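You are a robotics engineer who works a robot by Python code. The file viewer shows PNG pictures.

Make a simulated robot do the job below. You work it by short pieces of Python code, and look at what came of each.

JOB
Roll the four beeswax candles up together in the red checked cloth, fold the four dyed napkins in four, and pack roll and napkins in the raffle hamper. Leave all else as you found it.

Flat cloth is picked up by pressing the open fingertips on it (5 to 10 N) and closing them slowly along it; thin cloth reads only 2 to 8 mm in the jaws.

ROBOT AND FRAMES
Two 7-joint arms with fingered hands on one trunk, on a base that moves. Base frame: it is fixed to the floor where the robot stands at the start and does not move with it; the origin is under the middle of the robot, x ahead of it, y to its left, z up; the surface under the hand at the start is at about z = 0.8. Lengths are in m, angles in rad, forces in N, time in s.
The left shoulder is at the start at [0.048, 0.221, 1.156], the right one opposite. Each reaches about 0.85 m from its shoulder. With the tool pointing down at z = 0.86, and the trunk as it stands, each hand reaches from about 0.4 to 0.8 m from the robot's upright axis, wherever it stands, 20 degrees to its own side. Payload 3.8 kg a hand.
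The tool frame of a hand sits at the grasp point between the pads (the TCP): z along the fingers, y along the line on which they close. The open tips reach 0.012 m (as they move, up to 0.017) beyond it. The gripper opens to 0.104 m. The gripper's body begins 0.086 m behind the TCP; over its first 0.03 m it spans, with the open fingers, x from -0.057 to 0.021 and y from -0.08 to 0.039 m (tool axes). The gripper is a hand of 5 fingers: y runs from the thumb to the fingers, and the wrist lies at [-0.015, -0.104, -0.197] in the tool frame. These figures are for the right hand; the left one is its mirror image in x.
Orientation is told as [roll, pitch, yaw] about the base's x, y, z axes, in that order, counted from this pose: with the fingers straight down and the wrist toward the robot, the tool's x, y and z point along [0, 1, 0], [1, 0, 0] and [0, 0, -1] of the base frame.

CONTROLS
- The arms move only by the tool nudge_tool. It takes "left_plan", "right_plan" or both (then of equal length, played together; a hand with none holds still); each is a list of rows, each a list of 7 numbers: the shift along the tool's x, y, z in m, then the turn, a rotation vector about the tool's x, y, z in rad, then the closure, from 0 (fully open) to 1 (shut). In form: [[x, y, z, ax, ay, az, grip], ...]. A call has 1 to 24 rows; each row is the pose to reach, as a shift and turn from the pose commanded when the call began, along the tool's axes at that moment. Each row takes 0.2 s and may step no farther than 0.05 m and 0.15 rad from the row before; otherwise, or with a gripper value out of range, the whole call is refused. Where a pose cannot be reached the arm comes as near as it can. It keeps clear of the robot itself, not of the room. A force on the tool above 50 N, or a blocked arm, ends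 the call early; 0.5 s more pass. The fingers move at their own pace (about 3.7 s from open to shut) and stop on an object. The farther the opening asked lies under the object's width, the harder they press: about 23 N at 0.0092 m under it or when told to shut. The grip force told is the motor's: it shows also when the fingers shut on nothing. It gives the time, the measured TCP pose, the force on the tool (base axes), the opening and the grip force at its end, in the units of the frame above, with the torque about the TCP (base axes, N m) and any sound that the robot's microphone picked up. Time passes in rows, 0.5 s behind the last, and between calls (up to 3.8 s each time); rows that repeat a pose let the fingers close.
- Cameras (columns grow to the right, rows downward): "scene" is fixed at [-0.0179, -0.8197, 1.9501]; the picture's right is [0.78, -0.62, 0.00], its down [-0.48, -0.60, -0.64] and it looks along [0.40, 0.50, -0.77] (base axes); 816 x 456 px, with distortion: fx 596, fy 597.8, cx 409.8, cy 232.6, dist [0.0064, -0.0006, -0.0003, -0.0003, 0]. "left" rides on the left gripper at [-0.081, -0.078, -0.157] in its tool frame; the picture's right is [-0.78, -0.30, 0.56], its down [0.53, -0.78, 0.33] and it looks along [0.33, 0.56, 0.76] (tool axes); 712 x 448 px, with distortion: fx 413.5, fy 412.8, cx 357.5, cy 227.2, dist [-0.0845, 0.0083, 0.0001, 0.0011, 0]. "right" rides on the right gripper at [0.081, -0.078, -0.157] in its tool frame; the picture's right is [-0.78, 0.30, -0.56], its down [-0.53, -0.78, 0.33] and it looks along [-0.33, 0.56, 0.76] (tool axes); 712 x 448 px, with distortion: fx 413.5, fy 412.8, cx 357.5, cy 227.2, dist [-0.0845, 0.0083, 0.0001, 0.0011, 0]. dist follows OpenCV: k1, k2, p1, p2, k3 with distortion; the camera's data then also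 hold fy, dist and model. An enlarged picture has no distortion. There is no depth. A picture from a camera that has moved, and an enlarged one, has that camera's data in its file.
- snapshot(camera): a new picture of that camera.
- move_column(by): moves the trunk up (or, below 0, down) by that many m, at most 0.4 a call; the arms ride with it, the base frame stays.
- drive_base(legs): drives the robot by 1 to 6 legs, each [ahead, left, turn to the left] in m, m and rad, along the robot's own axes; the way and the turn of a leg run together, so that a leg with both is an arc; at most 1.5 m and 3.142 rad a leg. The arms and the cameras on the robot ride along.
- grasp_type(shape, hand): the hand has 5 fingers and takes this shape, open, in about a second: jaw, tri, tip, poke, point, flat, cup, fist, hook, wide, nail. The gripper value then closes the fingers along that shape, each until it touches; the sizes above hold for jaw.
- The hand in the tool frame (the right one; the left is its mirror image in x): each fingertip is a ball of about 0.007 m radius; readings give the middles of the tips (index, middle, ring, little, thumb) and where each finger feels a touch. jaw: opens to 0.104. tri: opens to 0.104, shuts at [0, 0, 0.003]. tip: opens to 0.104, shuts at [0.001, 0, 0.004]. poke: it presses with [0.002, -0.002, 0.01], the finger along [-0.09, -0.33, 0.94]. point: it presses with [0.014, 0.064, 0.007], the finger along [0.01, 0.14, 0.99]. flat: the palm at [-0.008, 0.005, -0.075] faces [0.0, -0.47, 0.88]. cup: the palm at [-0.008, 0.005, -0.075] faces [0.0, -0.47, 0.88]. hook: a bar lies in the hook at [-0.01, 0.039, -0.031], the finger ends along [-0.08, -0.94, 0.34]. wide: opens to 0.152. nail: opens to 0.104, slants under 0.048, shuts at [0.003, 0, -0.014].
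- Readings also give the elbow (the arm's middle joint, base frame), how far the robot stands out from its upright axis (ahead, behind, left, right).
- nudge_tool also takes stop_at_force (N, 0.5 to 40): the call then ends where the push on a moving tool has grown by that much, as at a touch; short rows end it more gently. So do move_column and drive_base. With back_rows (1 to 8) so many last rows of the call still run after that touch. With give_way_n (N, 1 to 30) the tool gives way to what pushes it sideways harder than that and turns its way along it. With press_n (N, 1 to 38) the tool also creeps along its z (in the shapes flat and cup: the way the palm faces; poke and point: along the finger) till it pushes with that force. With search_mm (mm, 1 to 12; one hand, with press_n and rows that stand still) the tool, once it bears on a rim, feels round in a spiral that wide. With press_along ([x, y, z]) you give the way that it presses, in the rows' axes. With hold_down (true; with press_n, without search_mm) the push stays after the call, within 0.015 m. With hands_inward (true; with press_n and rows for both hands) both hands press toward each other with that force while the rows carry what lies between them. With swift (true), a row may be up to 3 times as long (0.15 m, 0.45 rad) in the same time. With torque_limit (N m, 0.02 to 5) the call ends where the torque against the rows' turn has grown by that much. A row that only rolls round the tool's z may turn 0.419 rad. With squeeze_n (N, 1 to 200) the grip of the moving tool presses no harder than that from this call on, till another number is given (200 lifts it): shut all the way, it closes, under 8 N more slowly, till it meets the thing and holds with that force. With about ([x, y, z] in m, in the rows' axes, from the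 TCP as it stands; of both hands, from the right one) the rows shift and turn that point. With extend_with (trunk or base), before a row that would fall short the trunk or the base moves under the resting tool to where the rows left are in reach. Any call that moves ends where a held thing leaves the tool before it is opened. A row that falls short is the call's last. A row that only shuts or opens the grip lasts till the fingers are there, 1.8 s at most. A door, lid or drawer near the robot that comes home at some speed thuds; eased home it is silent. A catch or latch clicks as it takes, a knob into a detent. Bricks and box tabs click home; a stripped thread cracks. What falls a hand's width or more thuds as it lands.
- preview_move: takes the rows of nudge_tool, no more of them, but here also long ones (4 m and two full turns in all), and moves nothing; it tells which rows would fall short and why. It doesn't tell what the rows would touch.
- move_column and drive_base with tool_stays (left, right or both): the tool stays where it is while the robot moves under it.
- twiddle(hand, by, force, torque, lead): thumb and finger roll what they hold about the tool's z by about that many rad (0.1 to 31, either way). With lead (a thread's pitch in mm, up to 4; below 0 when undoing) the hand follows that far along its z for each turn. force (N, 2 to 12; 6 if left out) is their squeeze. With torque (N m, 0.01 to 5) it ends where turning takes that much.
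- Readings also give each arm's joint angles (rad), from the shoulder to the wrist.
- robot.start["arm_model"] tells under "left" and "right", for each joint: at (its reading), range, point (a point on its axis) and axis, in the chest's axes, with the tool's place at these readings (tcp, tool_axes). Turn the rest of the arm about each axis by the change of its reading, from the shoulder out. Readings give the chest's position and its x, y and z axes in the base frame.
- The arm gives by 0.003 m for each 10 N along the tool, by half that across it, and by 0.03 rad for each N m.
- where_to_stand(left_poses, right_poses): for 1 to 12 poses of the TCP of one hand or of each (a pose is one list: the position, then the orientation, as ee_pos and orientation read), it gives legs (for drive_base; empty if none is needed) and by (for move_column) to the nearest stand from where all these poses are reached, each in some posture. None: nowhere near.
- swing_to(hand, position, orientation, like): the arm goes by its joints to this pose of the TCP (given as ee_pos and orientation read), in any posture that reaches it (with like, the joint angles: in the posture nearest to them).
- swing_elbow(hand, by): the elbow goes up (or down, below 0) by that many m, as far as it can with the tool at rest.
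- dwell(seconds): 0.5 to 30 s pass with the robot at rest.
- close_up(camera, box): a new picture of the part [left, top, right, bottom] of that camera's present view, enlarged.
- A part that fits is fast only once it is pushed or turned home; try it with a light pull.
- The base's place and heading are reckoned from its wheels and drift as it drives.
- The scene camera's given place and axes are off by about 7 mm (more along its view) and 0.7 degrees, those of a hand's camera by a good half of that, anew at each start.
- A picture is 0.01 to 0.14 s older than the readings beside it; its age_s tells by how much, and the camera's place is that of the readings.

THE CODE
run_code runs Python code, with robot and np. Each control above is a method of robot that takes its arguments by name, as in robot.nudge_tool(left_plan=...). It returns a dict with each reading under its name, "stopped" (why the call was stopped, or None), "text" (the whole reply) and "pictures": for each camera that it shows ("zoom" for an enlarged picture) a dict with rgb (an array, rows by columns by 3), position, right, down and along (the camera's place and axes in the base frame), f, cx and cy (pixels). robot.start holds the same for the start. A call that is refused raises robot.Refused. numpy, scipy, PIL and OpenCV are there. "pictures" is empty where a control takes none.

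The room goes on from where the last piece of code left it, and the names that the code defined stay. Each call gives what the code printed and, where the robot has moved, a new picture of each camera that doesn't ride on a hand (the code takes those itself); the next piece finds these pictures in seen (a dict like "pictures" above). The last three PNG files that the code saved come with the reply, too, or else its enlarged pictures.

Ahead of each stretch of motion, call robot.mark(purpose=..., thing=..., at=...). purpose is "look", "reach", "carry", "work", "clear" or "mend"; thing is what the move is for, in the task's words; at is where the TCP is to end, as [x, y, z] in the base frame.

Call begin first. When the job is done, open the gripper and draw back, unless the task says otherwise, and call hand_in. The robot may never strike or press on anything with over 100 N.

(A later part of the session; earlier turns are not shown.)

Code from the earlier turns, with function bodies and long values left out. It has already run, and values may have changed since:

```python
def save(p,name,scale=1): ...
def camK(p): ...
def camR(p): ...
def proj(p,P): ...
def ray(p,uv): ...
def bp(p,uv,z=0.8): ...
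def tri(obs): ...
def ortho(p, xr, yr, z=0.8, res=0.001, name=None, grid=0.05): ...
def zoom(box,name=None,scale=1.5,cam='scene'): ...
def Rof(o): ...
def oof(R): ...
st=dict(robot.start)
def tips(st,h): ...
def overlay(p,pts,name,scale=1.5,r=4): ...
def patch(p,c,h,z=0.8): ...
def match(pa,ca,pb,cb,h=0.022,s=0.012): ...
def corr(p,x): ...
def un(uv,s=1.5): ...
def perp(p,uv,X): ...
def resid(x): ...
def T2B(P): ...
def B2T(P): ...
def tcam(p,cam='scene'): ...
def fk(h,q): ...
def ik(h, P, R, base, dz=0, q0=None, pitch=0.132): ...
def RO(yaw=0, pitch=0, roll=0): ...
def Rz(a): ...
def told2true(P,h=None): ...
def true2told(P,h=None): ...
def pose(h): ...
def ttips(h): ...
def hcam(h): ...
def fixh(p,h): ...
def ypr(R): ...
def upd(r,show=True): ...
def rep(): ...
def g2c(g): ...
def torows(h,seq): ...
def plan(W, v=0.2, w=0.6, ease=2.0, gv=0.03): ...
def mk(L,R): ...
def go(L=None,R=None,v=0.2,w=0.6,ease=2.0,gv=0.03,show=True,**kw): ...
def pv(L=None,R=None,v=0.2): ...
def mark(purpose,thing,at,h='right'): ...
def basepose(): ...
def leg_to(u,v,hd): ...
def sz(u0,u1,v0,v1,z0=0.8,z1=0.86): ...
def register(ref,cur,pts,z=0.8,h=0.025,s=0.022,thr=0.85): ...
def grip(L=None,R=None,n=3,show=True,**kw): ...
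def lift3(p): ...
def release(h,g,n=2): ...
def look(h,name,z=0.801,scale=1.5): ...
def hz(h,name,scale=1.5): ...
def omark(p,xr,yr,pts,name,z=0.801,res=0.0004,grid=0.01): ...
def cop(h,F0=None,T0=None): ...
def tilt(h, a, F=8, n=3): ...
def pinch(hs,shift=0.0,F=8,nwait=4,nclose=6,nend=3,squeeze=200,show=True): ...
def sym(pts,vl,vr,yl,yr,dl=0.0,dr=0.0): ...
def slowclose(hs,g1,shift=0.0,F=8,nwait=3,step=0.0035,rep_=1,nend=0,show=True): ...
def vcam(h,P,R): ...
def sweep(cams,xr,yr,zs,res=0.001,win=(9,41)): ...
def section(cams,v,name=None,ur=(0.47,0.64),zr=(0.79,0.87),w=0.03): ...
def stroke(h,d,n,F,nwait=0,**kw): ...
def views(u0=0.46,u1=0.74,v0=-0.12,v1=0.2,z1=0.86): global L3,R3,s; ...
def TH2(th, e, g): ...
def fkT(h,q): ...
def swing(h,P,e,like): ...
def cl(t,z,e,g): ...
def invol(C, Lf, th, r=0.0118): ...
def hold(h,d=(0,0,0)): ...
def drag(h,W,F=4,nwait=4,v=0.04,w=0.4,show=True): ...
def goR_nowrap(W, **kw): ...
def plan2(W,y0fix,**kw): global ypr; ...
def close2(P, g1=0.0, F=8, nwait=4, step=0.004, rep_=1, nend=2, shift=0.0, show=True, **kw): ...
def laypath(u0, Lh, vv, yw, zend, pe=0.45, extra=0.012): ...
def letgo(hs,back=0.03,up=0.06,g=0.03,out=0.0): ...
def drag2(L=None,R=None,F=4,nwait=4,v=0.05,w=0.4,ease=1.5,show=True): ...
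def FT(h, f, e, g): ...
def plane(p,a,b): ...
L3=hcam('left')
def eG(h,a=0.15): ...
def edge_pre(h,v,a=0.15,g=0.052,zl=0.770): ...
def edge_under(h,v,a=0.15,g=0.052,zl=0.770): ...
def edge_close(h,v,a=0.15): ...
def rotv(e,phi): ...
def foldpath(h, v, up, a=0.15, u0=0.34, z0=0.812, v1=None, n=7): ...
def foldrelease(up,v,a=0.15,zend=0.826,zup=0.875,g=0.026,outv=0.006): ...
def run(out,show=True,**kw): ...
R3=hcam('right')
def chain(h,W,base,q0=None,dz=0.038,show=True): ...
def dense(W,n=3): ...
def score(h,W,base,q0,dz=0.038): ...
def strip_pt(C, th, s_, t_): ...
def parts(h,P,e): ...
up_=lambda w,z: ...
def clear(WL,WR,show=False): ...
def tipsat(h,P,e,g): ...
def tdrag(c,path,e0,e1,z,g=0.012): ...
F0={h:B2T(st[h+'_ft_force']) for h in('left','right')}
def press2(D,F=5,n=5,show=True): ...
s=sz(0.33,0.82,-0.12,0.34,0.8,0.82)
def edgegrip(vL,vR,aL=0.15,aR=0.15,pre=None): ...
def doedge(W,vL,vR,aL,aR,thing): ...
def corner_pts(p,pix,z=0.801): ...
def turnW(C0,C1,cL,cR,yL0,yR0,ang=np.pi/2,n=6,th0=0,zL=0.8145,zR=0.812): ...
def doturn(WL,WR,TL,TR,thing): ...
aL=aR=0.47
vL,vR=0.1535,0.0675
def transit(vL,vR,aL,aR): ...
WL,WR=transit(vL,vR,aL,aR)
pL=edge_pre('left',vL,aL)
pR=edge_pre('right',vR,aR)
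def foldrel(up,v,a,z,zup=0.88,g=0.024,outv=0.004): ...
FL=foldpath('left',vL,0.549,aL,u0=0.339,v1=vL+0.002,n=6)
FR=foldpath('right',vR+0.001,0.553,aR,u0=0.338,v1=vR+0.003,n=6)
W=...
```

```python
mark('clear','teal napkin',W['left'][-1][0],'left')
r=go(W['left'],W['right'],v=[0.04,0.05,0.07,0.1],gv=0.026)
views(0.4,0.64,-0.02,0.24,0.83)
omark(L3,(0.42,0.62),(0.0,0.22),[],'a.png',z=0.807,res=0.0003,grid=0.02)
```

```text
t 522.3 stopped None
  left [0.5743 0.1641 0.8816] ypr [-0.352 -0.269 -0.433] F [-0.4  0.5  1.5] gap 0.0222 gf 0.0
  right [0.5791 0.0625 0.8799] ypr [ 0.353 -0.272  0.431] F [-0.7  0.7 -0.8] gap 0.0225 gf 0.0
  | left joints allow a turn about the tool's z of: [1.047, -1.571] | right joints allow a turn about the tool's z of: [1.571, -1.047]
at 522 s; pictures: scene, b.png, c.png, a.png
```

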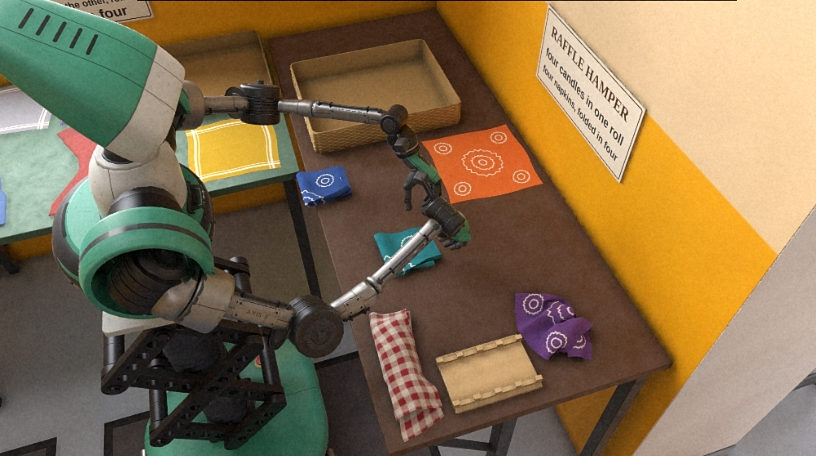

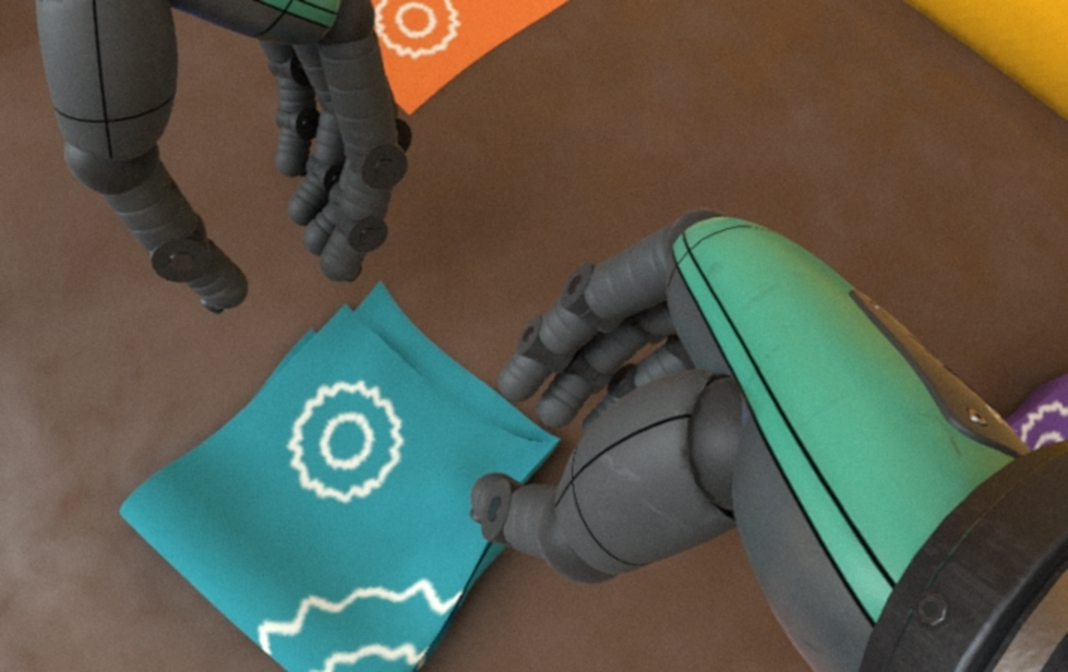

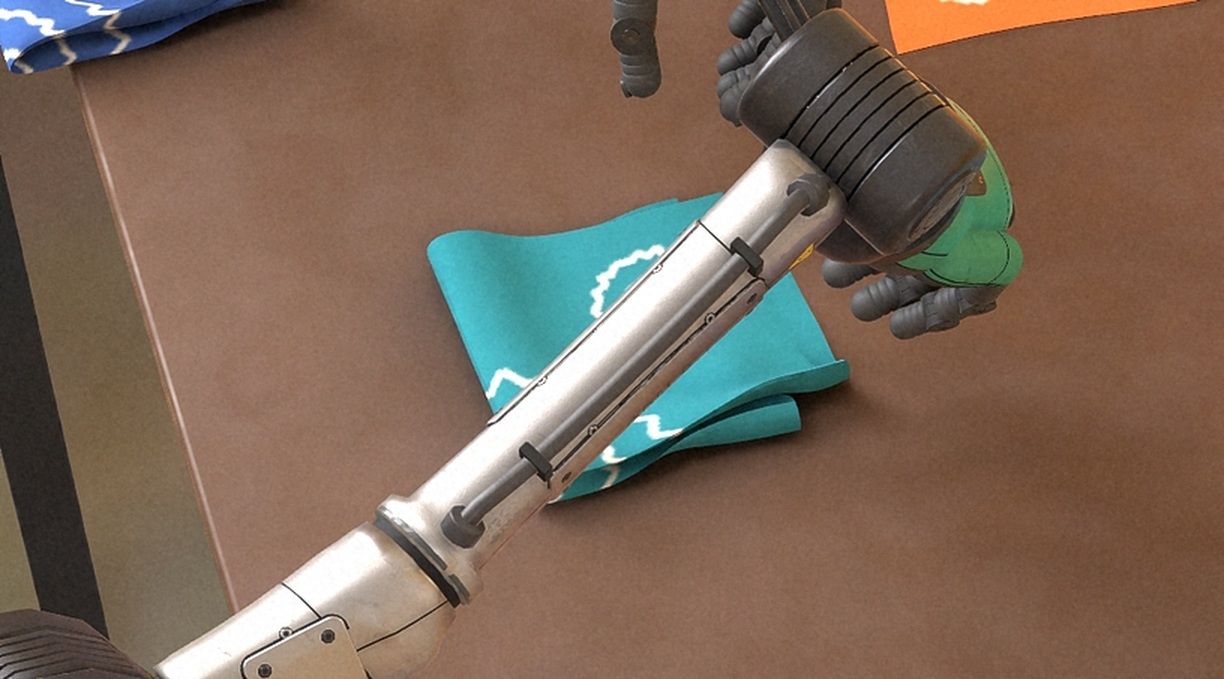

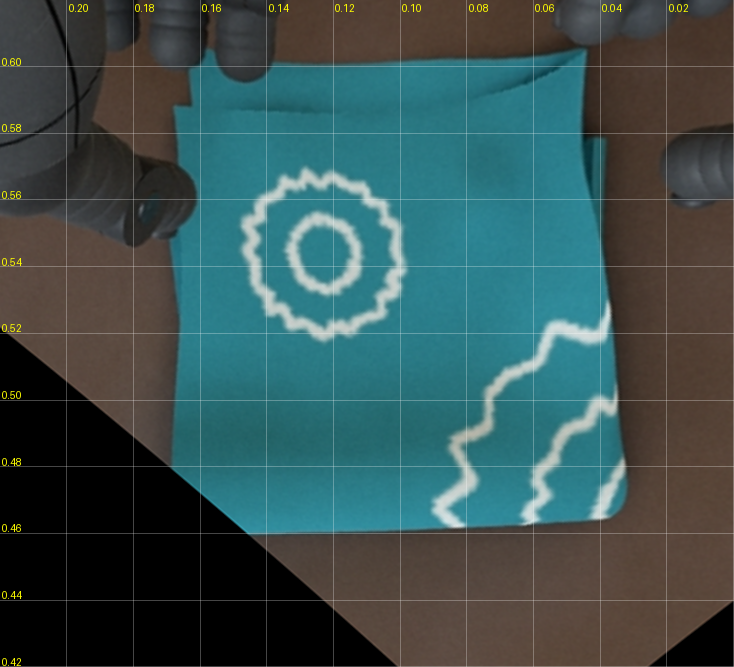

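```python
eLo=(-0.2,0.35,0);eRt=(0.45,-0.22,0);gt=0.018
cO=np.array([0.716,0.253]);cT=np.array([0.533,0.072])
PL=TH2((*cO,0.8135),eLo,0.012);PR=FT('right',(*cT,0.8125),eRt,gt)
WL=[((0.64,0.225,0.878),(-0.27,0.05,-0.2),0.016),(PL+[-0.008,0,0.02],eLo,0.012),(PL,eLo,0.012)]
WR=[((0.55,0.058,0.875),(0.4,-0.24,0.2),0.02),(PR+[0,0,0.028],eRt,gt),(PR,eRt,gt)]
DL=tdrag(cO,[(-0.065,-0.065),(-0.13,-0.13),(-0.195,-0.195)],eLo,(-0.3,0.35,0),0.811)
DR=[(FT('right',(*(cT+d),0.81),eRt,gt),eRt,gt) for d in((0.02,-0.07),(0.034,-0.14),(0.037,-0.21))]
pv(WL+DL,WR+DR);print(clear(WL+DL,WR+DR));print(tipsat('right',*DR[-1]))
```

```text
18 rows; every row is in reach
left fingertips at the last pose, as now bent (base frame): [[0.535, -0.148, 0.821], [0.545, -0.134, 0.821], [0.554, -0.121, 0.824], [0.562, -0.107, 0.837], [0.509, -0.121, 0.808]]
right fingertips at the last pose, as now bent (base frame): [[0.49, -0.318, 0.807], [0.491, -0.335, 0.807], [0.495, -0.351, 0.811], [0.5, -0.366, 0.822], [0.452, -0.327, 0.817]]
0.102
[[ 0.5658 -0.1304  0.8103]
 [ 0.5732 -0.1457  0.8101]
 [ 0.5819 -0.1594  0.8138]
 [ 0.592  -0.1712  0.8264]
 [ 0.5396 -0.1497  0.8185]]
at 522 s; pictures: scene
```

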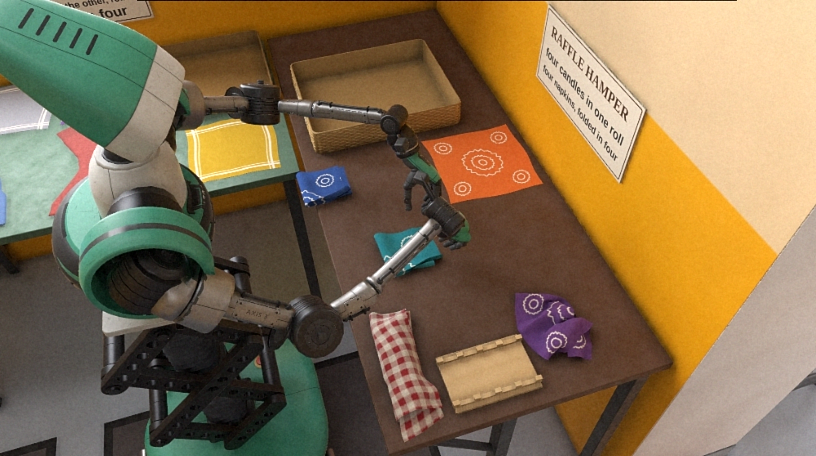

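```python
def pressed(hs,F=5.5,tries=3,need=2.2):
    for k in range(tries):
        dF={h:B2T(st[h+'_ft_force'])[2]-F0[h][2] for h in hs}
        if k and min(dF.values())>need: return True
        r=press2({h:(0,0,-0.0015 if dF[h]<need else 0) for h in hs},F=F,n=4 if k==0 else 3,show=False)
        if r['stopped']: return False
    dF={h:B2T(st[h+'_ft_force'])[2]-F0[h][2] for h in hs};print(dF)
    return min(dF.values())>need
def zfix(h,D,z0): 
    d=pose(h)[0][2]-z0;return [up_(w,d) for w in D]
mark('reach','orange napkin',PL,'left')
r=go(WL,WR,v=[0.16,0.16,0.06],show=False)
F0={h:B2T(st[h+'_ft_force']) for h in('left','right')};print(F0)
mark('carry','teal napkin',DR[-1][0],'right')
if pressed(['left','right']):
    rep();r=drag2(zfix('left',DL,DL[0][0][2]),zfix('right',DR,DR[0][0][2]),F=5.5,nwait=0,v=0.065)
views(0.42,0.8,-0.22,0.35,0.82);omark(s,(0.42,0.8),(-0.22,0.35),[ttips('left')[4]],'b.png',res=0.0006,grid=0.02)
```

```text
{'left': array([-0.6708,  0.9219,  3.2   ]), 'right': array([-0.3869,  0.174 , -0.1   ])}
t 528.4 stopped None
  left [0.7281 0.2509 0.8208] ypr [-0.197  0.347 -0.   ] F [-0.9  1.4  7.3] gap 0.012 gf 0.1
  right [0.5186 0.068  0.8147] ypr [ 0.447 -0.209 -0.002] F [ 0.1 -0.9  5.2] gap 0.0175 gf 0.0
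  | left_touch: [-, -, -, -, [-0.0036, -0.0165, 0.0115]] | left joints allow a turn about the tool's z of: [0.175, -1.222] | right joints allow a turn about the tool's z of: [1.92, -1.571]
t 533.5 stopped None
  left [0.5405 0.0554 0.8181] ypr [-0.307  0.361  0.007] F [ 4.2  5.5 18.8] gap 0.0147 gf 0.1
  right [ 0.5543 -0.1401  0.8146] ypr [ 0.45  -0.221  0.002] F [-0.5  1.6  4.6] gap 0.0173 gf 0.1
  | left_touch: [-, -, -, -, [-0.0039, -0.0169, 0.0119]] | left joints allow a turn about the tool's z of: [1.047, -1.047] | right joints allow a turn about the tool's z of: [2.269, -1.222]
at 533 s; pictures: scene, a.png, c.png, b.png
```

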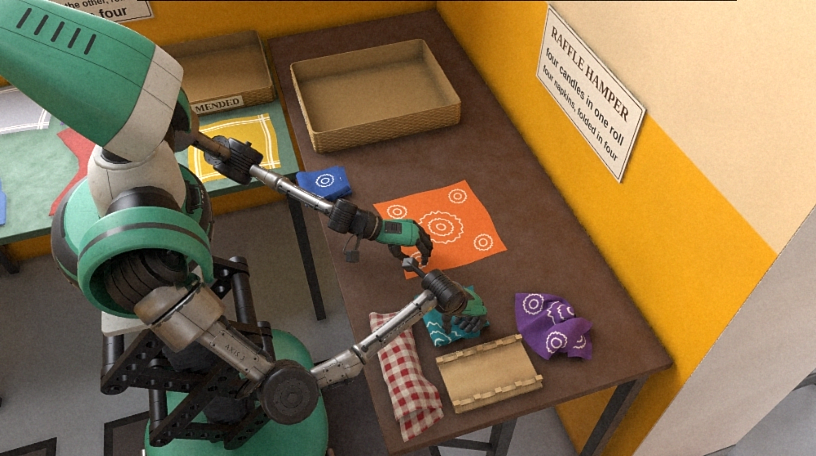

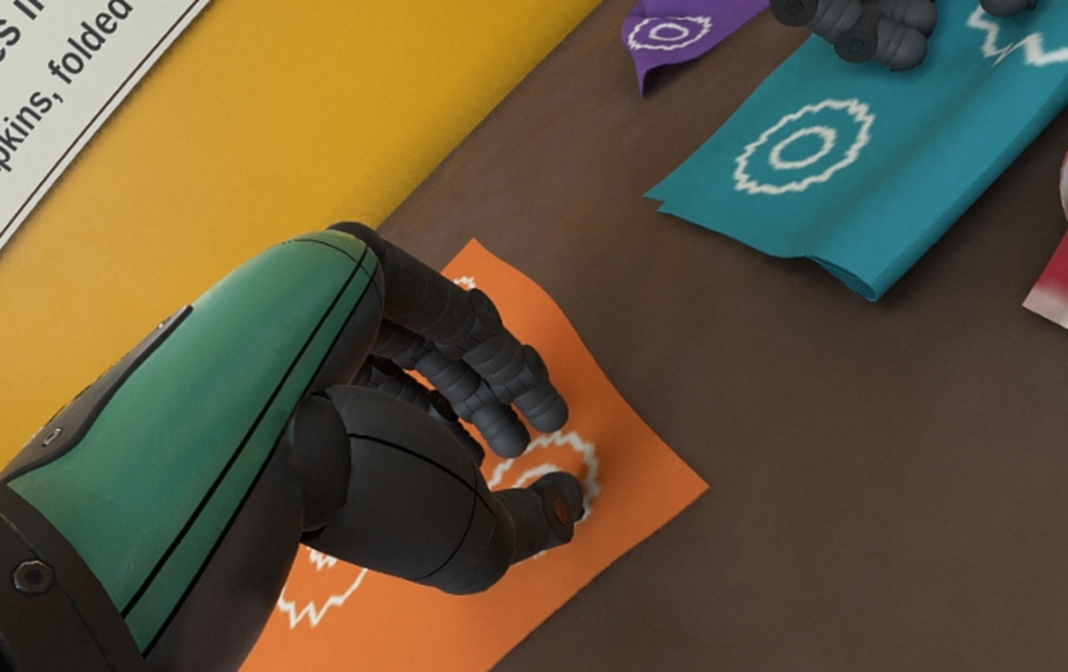

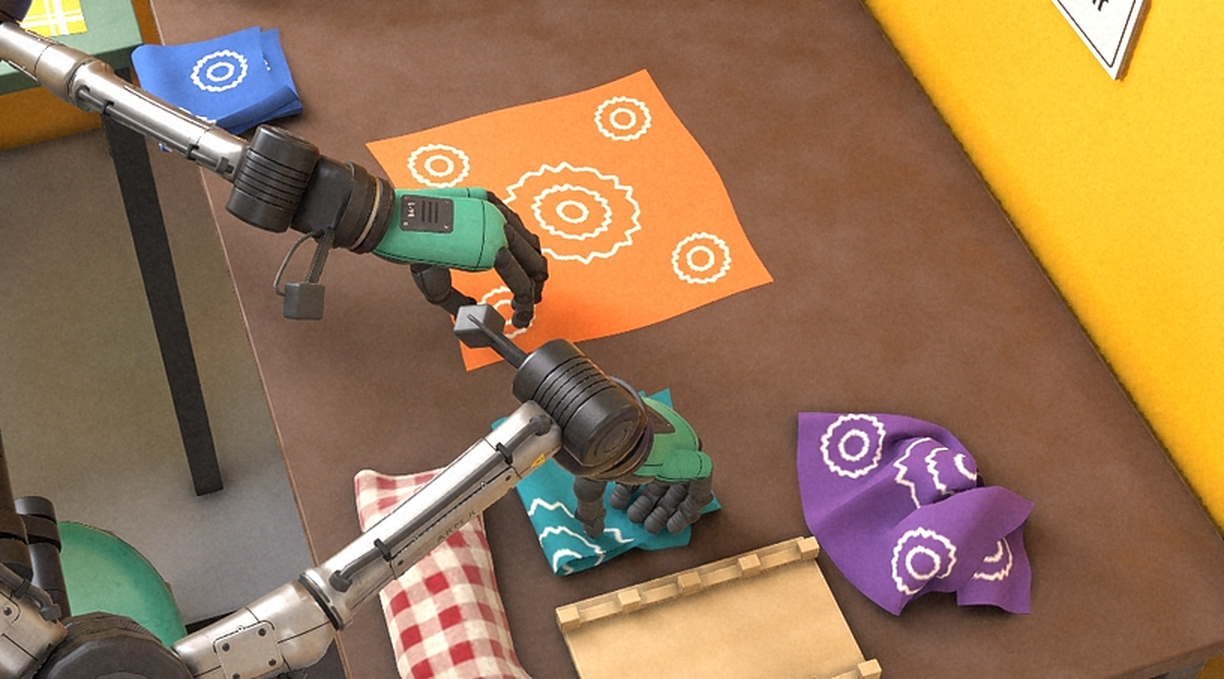

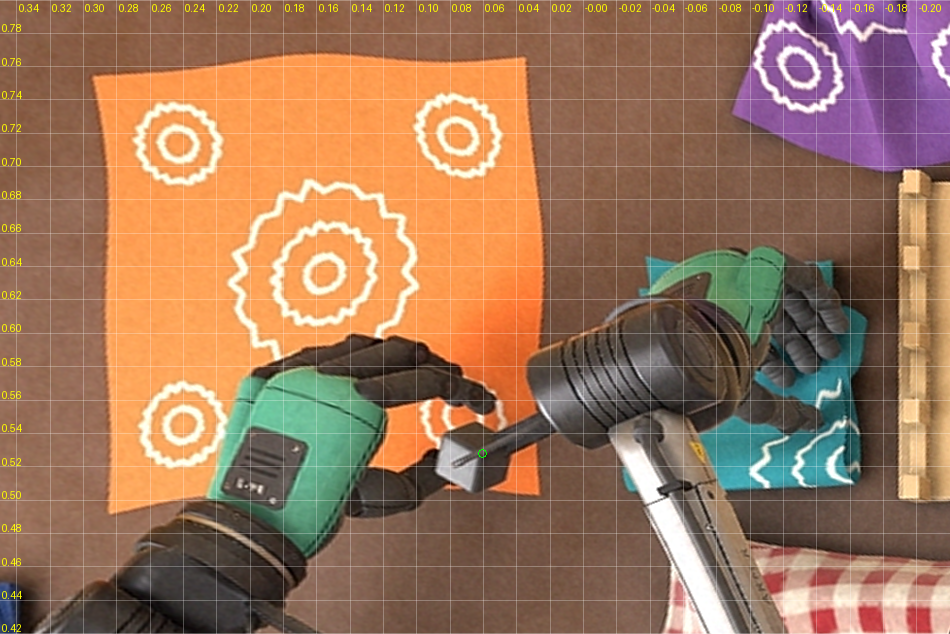

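```python
eL0=(-0.2,0.35,0);eR0=(0.16,0.35,0)
cL=np.array([0.524,0.255]);cR=np.array([0.532,0.058])
PL=TH2((*cL,0.8145),eL0,0.012);PR=TH2((*cR,0.811),eR0,0.012)
pl=pose('left')[0];pr=pose('right')[0]
WL=[(pl+[0,0.003,0.022],None,0.012),((0.538,0.19,0.86),(-0.24,0.35,0),0.012),(PL+[0,-0.002,0.018],eL0,0.012),(PL,eL0,0.012)]
WR=[(pr+[0,0.0,0.03],None,0.018),((0.55,-0.04,0.872),(0.28,0.1,0),0.014),(PR+[0,-0.003,0.02],eR0,0.012),(PR,eR0,0.012)]
DL=tdrag(cL,[(-0.06,-0.018),(-0.115,-0.031),(0.354-cL[0],-0.036)],eL0,eL0,0.811);DR=tdrag(cR,[(-0.063,-0.018),(-0.12,-0.031),(0.355-cR[0],-0.036)],eR0,eR0,0.808)
pv(WL+DL,WR+DR);c_=clear(WL+DL,WR+DR);print(c_)
if c_>0.06:
    mark('reach','orange napkin',PL,'left')
    r=go(WL,WR,v=[0.08,0.2,0.16,0.06])
    views(0.45,0.62,0.0,0.32,0.83)
    omark(L3,(0.46,0.6),(0.16,0.32),[ttips('left')[4]],'a.png',z=0.8035,res=0.0003,grid=0.02);omark(R3,(0.46,0.6),(0.0,0.16),[ttips('right')[4]],'b.png',z=0.8005,res=0.0003,grid=0.02)
    s2=sz(0.46,0.68,-0.22,0.0,0.8,0.83);omark(s2,(0.46,0.68),(-0.22,0.0),[],'c.png',z=0.806,res=0.0003,grid=0.02)
```

```text
14 rows; every row is in reach
left fingertips at the last pose, as now bent (base frame): [[0.427, 0.065, 0.811], [0.436, 0.079, 0.811], [0.444, 0.093, 0.815], [0.45, 0.108, 0.827], [0.407, 0.084, 0.802]]
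right fingertips at the last pose, as now bent (base frame): [[0.37, -0.105, 0.811], [0.368, -0.121, 0.811], [0.362, -0.137, 0.815], [0.358, -0.152, 0.827], [0.338, -0.105, 0.801]]
0.079
t 536.6 stopped None
  left [0.5309 0.2503 0.817 ] ypr [-0.201  0.34  -0.007] F [-3.5  2.2 12.4] gap 0.0123 gf 0.1
  right [0.5422 0.0579 0.8154] ypr [0.164 0.344 0.   ] F [-1.  -0.1  2.6] gap 0.0115 gf 0.0
  | left_touch: [-, -, -, -, [-0.003, -0.0123, 0.0104]] | right_touch: [-, -, -, -, [0.0041, -0.017, 0.0118]] | left joints allow a turn about the tool's z of: [0.698, -2.793] | right joints allow a turn about the tool's z of: [1.047, -3.84]
at 537 s; pictures: scene, a.png, b.png, c.png
```

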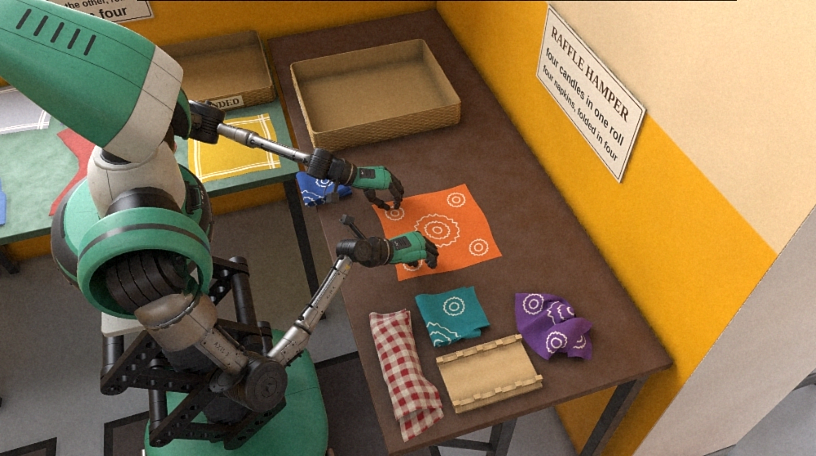

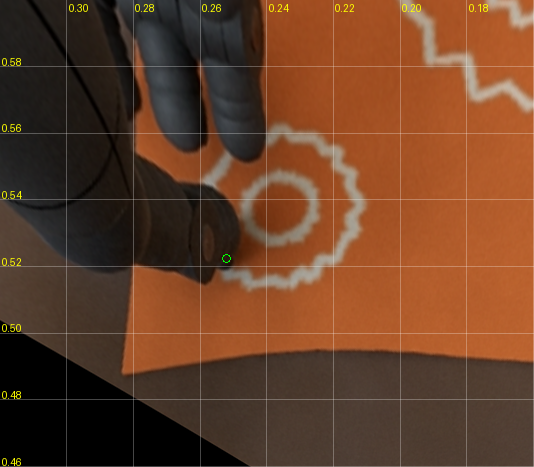

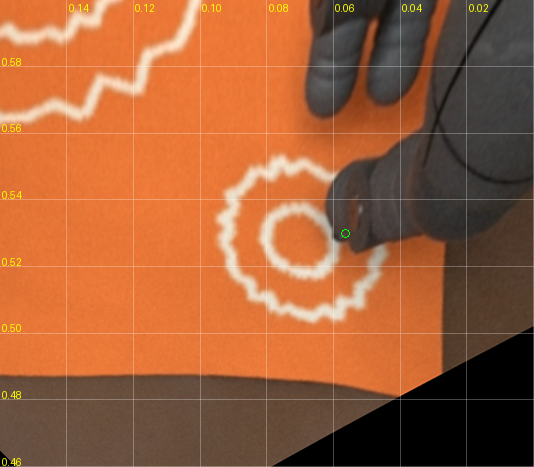

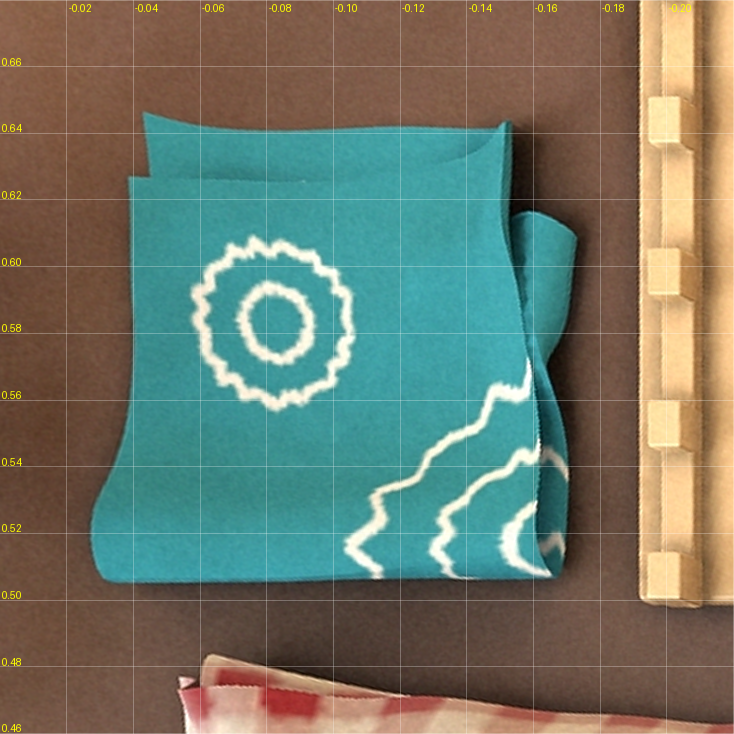

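```python
mark('carry','orange napkin',DL[-1][0],'left')
r=press2({'left':(0,0,0.0015),'right':(0,0,0)},F=5.3,n=3)
tl=ttips('left')[4];tr=ttips('right')[4]
DL=tdrag(tl[:2],[(-0.06,-0.016),(-0.115,-0.028),(0.354-tl[0],-0.032)],eL0,eL0,tl[2]);DR=tdrag(tr[:2],[(-0.058,-0.016),(-0.111,-0.028),(0.367-tr[0],-0.032)],eR0,eR0,tr[2])
r=drag2(DL,DR,F=5.3,nwait=0,v=0.06)
views(0.3,0.62,-0.06,0.3,0.82);print(ttips('left')[4],ttips('right')[4])
omark(s,(0.3,0.62),(-0.06,0.3),[ttips('left')[4],ttips('right')[4]],'c.png',res=0.0005,grid=0.02)
omark(L3,(0.3,0.62),(-0.06,0.3),[ttips('left')[4]],'a.png',z=0.803,res=0.0005,grid=0.02);omark(R3,(0.3,0.62),(-0.06,0.3),[ttips('right')[4]],'b.png',z=0.8005,res=0.0005,grid=0.02)
```

```text
t 537.7 stopped None
  left [0.5333 0.2504 0.819 ] ypr [-0.201  0.34  -0.007] F [1.2 0.8 5.2] gap 0.014 gf 0.0
  right [0.5437 0.058  0.8146] ypr [0.164 0.342 0.   ] F [-0.8  0.   4.5] gap 0.0125 gf 0.0
  | left_touch: [-, -, -, -, [-0.0033, -0.0167, 0.0124]] | right_touch: [-, -, -, -, [0.0026, -0.016, 0.0119]] | left joints allow a turn about the tool's z of: [0.698, -2.618] | right joints allow a turn about the tool's z of: [1.047, -3.84]
t 541.4 stopped None
  left [0.3666 0.218  0.8176] ypr [-0.199  0.349 -0.   ] F [1.  1.  6.8] gap 0.0112 gf 0.1
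  right [0.3802 0.0267 0.8172] ypr [ 0.159  0.351 -0.002] F [1.6 0.1 5.4] gap 0.0132 gf 0.0
  | left_touch: [-, -, -, -, [-0.0026, -0.0162, 0.0125]] | right_touch: [-, -, -, -, [0.0027, -0.0187, 0.0122]] | left joints allow a turn about the tool's z of: [5.236, -1.396] | right joints allow a turn about the tool's z of: [0.873, -5.411]
[0.3558 0.2202 0.8098] [0.3678 0.0243 0.8089]
at 541 s; pictures: scene, c.png, a.png, b.png
```

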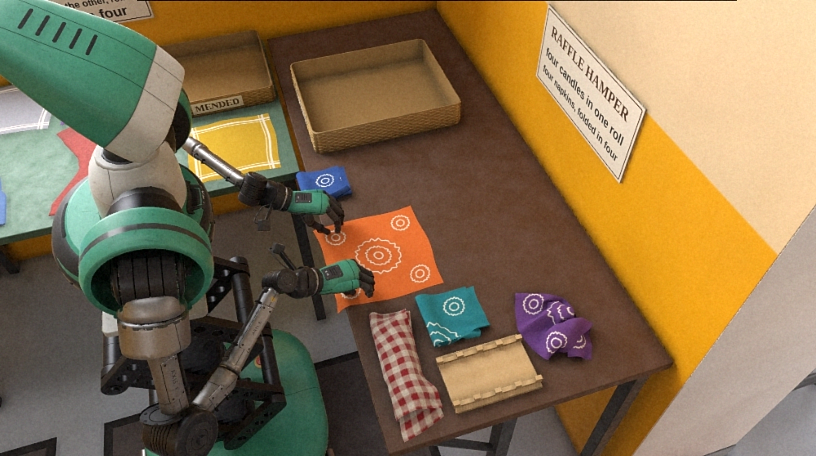

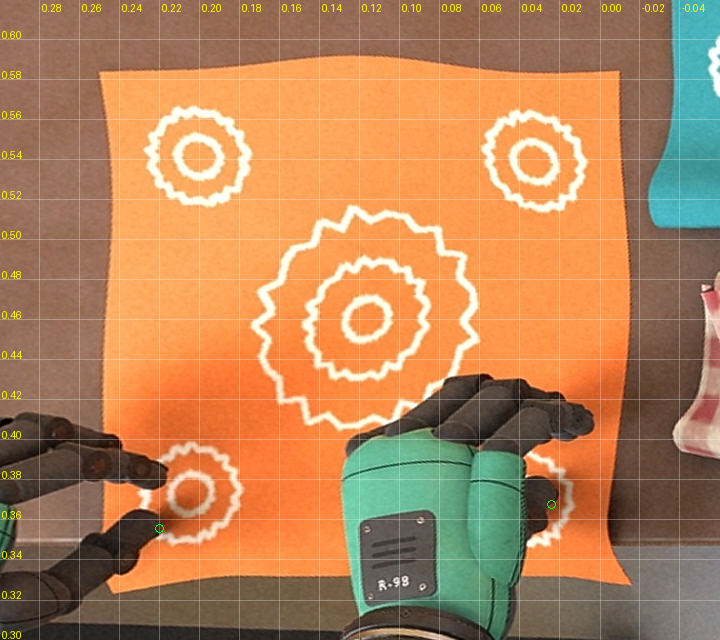

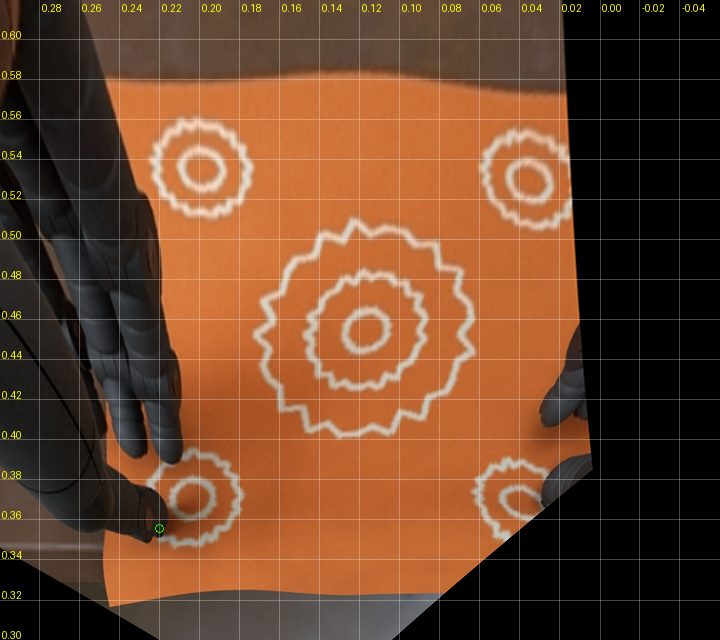

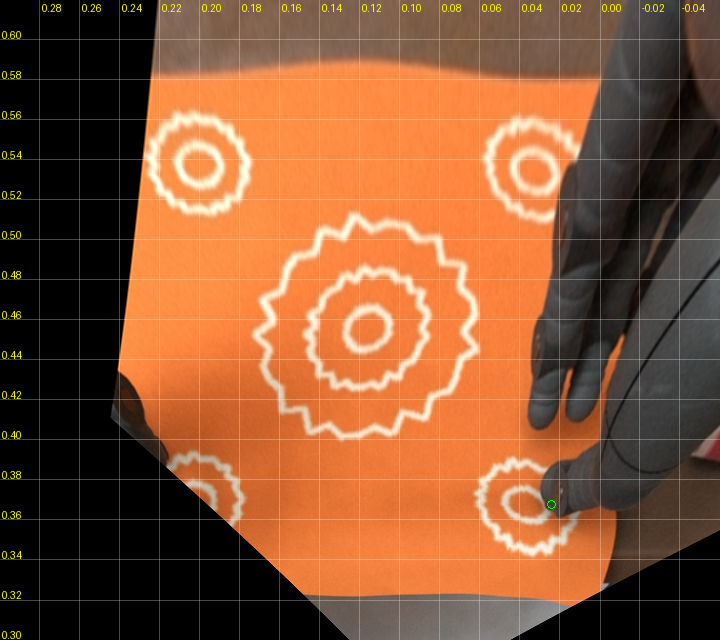

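```python
def thumb2edge(vL,vR):
    pre={}
    for h,v_ in(('left',vL),('right',vR)):
        t=ttips(h)[4];e=tuple(ypr(pose(h)[1]));e2=(eG(h)[0],0.52,0)
        pre[h]=[(TH2(t+[-0.001,0,0.013],e,0.018),e,0.018),(TH2((0.325,v_,0.827),e2,0.036),e2,0.036)]
    return edgegrip(vL,vR,pre=pre)
vL,vR=0.215,0.018;UT={'left':0.335,'right':0.333}
W=thumb2edge(vL,vR);print(clear(W['left'],W['right']))
r=doedge(W,vL,vR,0.15,0.15,'orange napkin')
views(0.3,0.62,-0.06,0.3,0.84)
```

```text
0.074
t 545.1 stopped None
  left [0.3559 0.2125 0.8161] ypr [-0.146  0.745  0.005] F [-0.2  1.1  1.5] gap 0.05 gf 0.1
  right [0.3535 0.021  0.815 ] ypr [ 0.154  0.742 -0.002] F [-0.3 -0.1 -1. ] gap 0.0505 gf 0.0
  | left joints allow a turn about the tool's z of: [5.236, -1.222] | right joints allow a turn about the tool's z of: [0.698, -5.236]
t 549.2 stopped None
  left [0.339  0.2145 0.8157] ypr [-0.155  0.754  0.002] F [-0.   0.9  2.9] gap 0.0 gf 22.9
  right [0.3375 0.0188 0.8138] ypr [0.141 0.754 0.004] F [-0.2  0.2 -0.6] gap 0.0022 gf 22.7
  | left_mean force: [0.29, 0.93, 2.97] | right_mean force: [-0.17, 0.39, -0.85] | left joints allow a turn about the tool's z of: [1.222, -1.222] | right joints allow a turn about the tool's z of: [0.524, -5.061]
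at 550 s; pictures: scene, a.png, b.png, c.png
```

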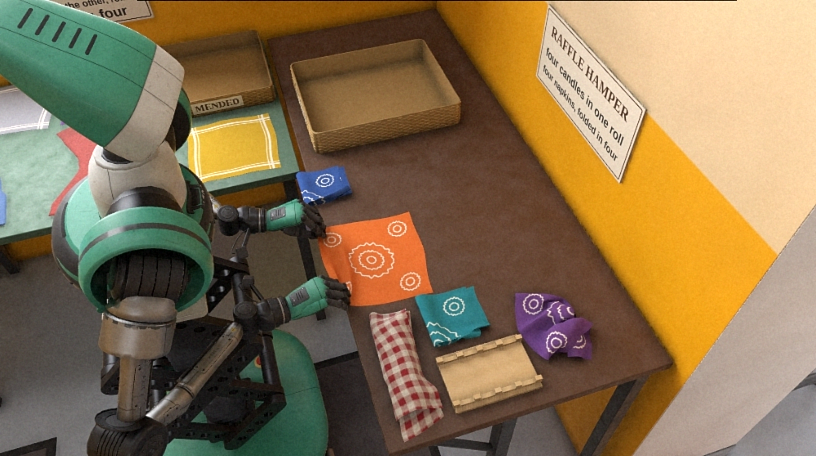

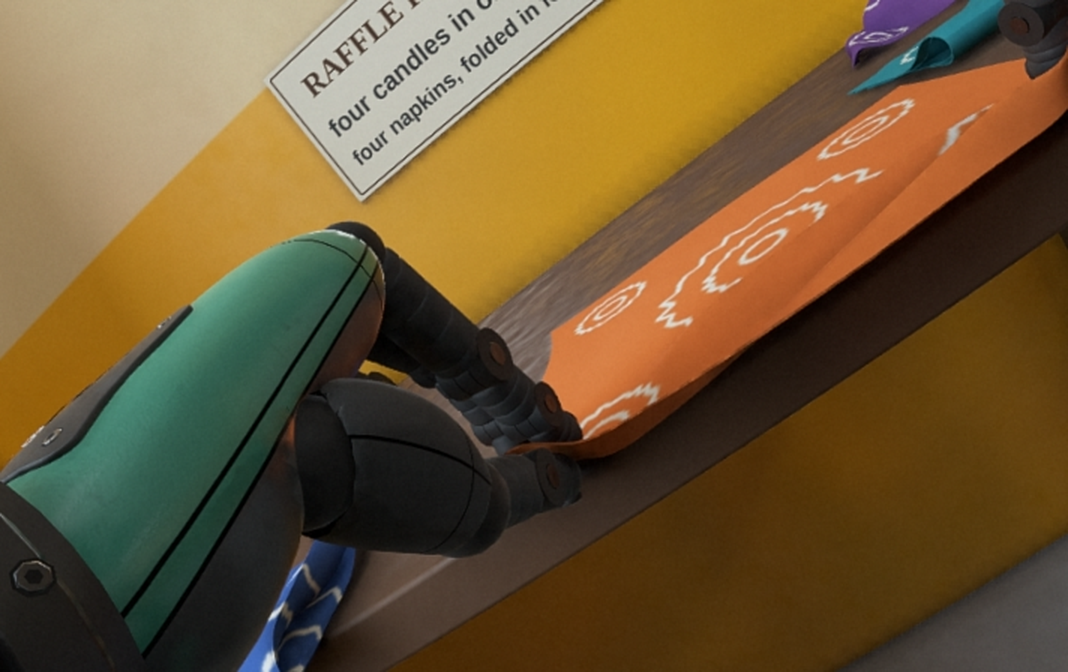

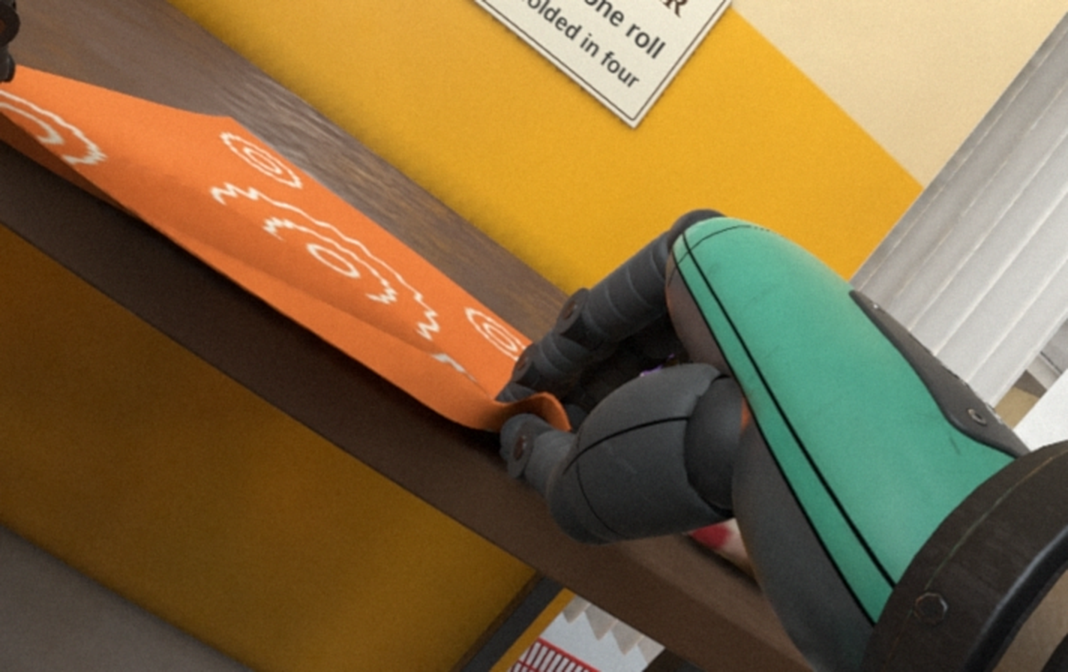

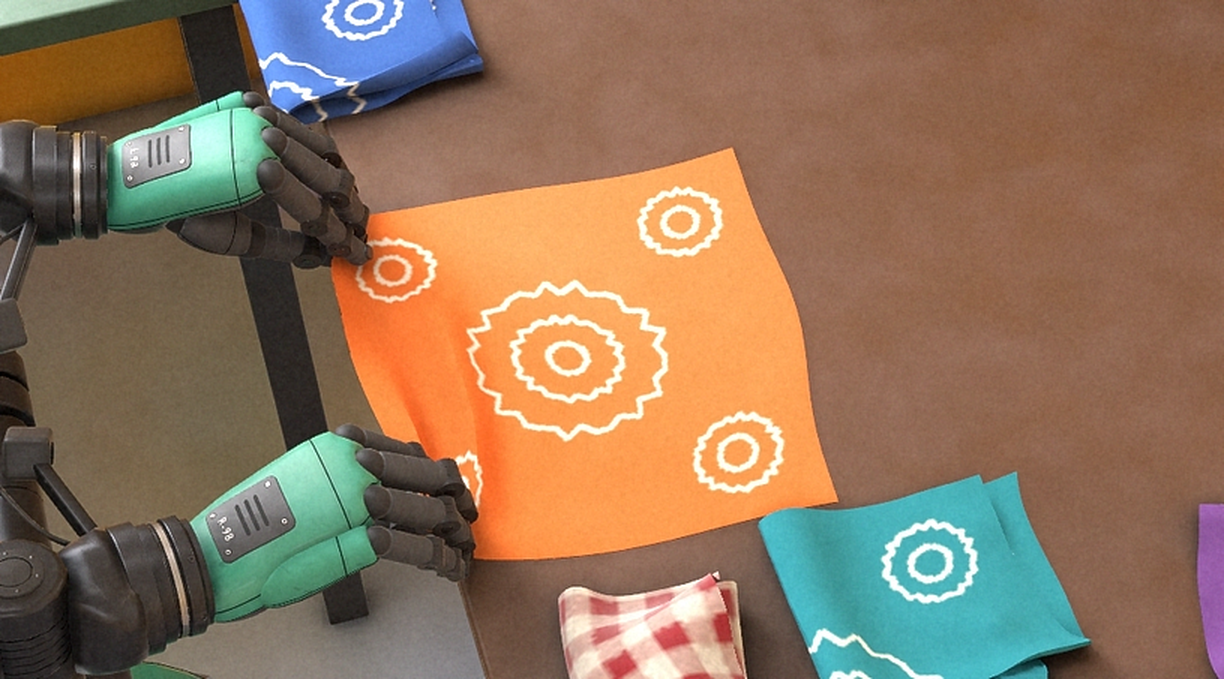

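```python
z=fixh(zoom([270,220,430,340],cam='right'),'right');save(z,'a.png',1.4)
z=fixh(zoom([592,0,712,110],cam='left'),'left');save(z,'b.png',1.4)
omark(s,(0.3,0.62),(-0.06,0.3),[pose('left')[0],pose('right')[0]],'c.png',res=0.0005,grid=0.02);print(ttips('right'),st['right_fingertips'])
```

```text
[[ 0.3464  0.0255  0.8176]
 [ 0.3468  0.0073  0.8155]
 [ 0.3441 -0.0081  0.8151]
 [ 0.3392 -0.0241  0.826 ]
 [ 0.3376  0.0181  0.8132]] [[0.0054, 0.0097, 0.0039], [-0.0127, 0.0067, 0.0039], [-0.0276, 0.0029, 0.0008], [-0.0427, 0.0052, -0.012], [-0.0007, -0.0004, 0.0004]]
at 555 s; pictures: a.png, b.png, c.png
```

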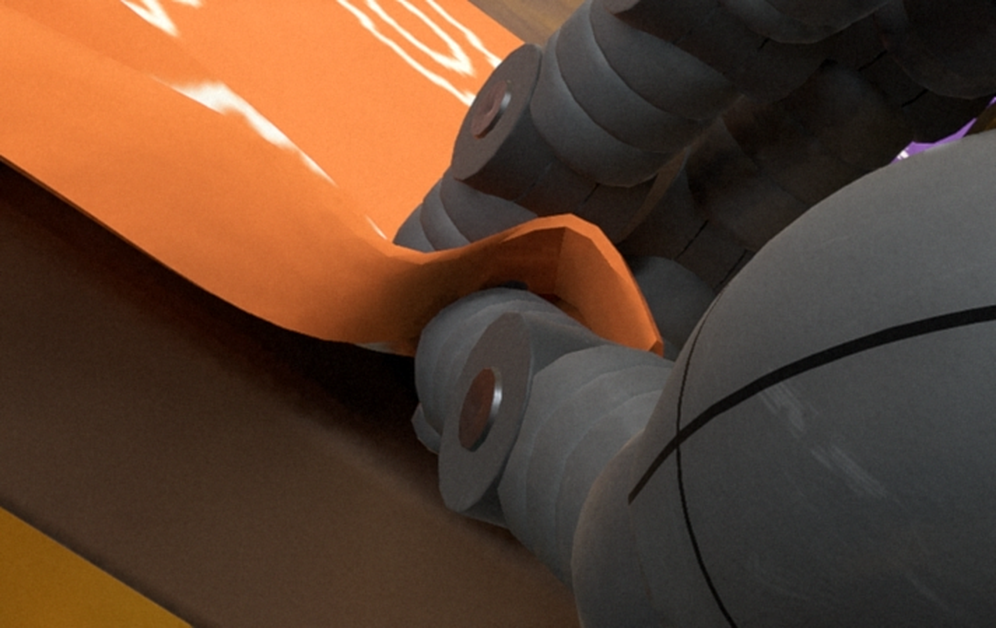

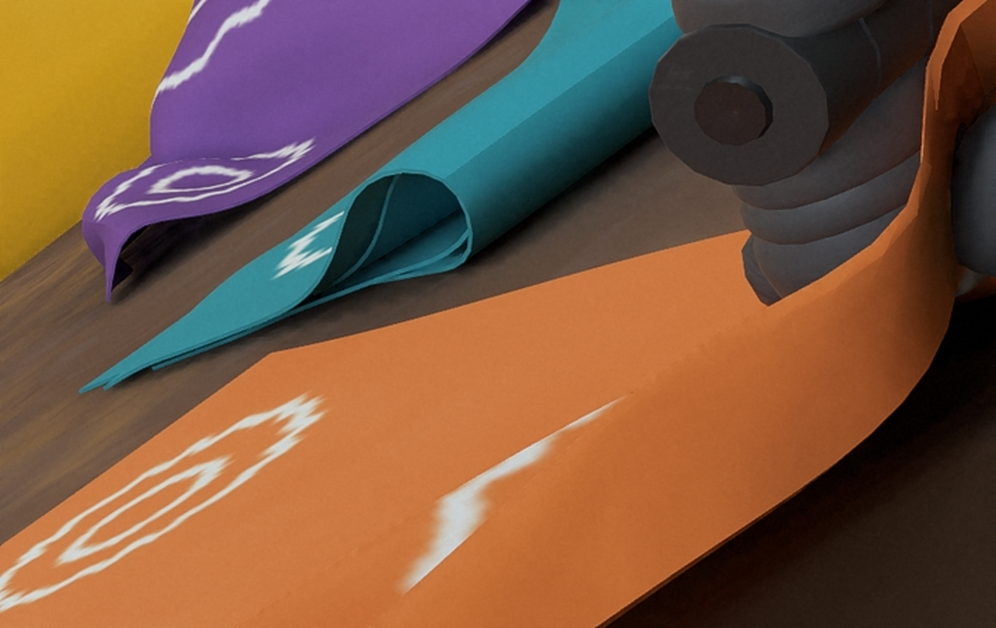

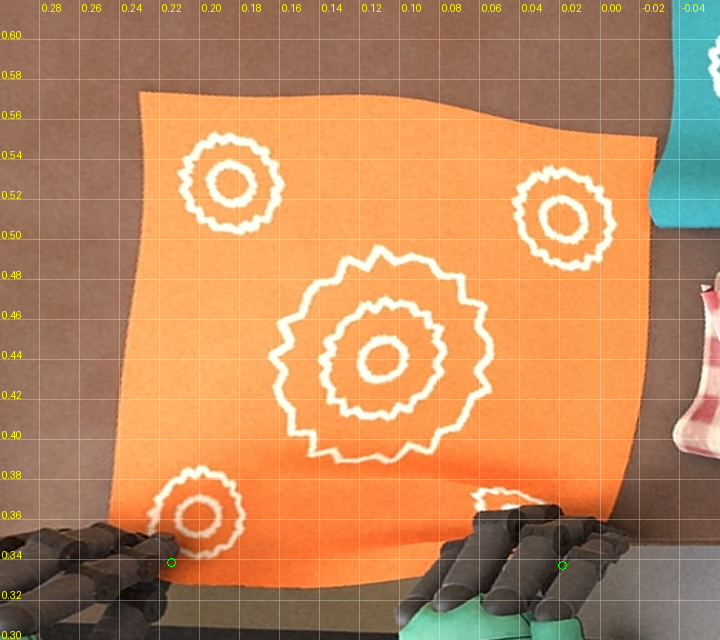

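```python
aL1,aR1=0.2,0.05
FL=foldpath('left',vL,0.546,aL1,v1=0.199,n=6);FR=foldpath('right',vR+0.001,0.516,aR1,u0=0.338,v1=0.005,n=6)
FR=[(w[0]+[0,0,dz_],w[1],w[2]) for w,dz_ in zip(FR,(0.001,0.004,0.006,0.005,0.004,0.003))]
print([round(float(np.linalg.norm(a[0]-b_[0])),4) for a,b_ in zip(FL,FR)],np.linalg.norm(pose('left')[0]-pose('right')[0]))
pv(FL,FR);print(clear(FL,FR))
mark('work','orange napkin',FL[-1][0],'left')
r=go(FL,FR,v=0.1,w=0.55)
views(0.4,0.64,-0.07,0.28,0.86)
```

```text
[0.1964, 0.1963, 0.1963, 0.1964, 0.1966, 0.1967] 0.1956783899625103
13 rows; every row is in reach
left fingertips at the last pose, as now bent (base frame): [[0.577, -0.005, 0.84], [0.581, 0.009, 0.838], [0.591, 0.028, 0.838], [0.604, 0.04, 0.845], [0.57, 0.006, 0.845]]
right fingertips at the last pose, as now bent (base frame): [[0.491, -0.169, 0.833], [0.483, -0.184, 0.835], [0.476, -0.199, 0.839], [0.478, -0.216, 0.847], [0.482, -0.173, 0.842]]
0.077
t 561.7 stopped None
  left [0.5401 0.2001 0.8439] ypr [-0.166 -0.487 -0.215] F [-0.6  0.2  1.8] gap 0.0 gf 23.3
  right [0.511  0.0061 0.8442] ypr [ 0.049 -0.494  0.056] F [-0.7  0.5 -0.5] gap 0.001 gf 22.5
  | left joints allow a turn about the tool's z of: [1.222, -1.396] | right joints allow a turn about the tool's z of: [0.698, -1.571]
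at 562 s; pictures: scene, a.png, b.png, c.png
```

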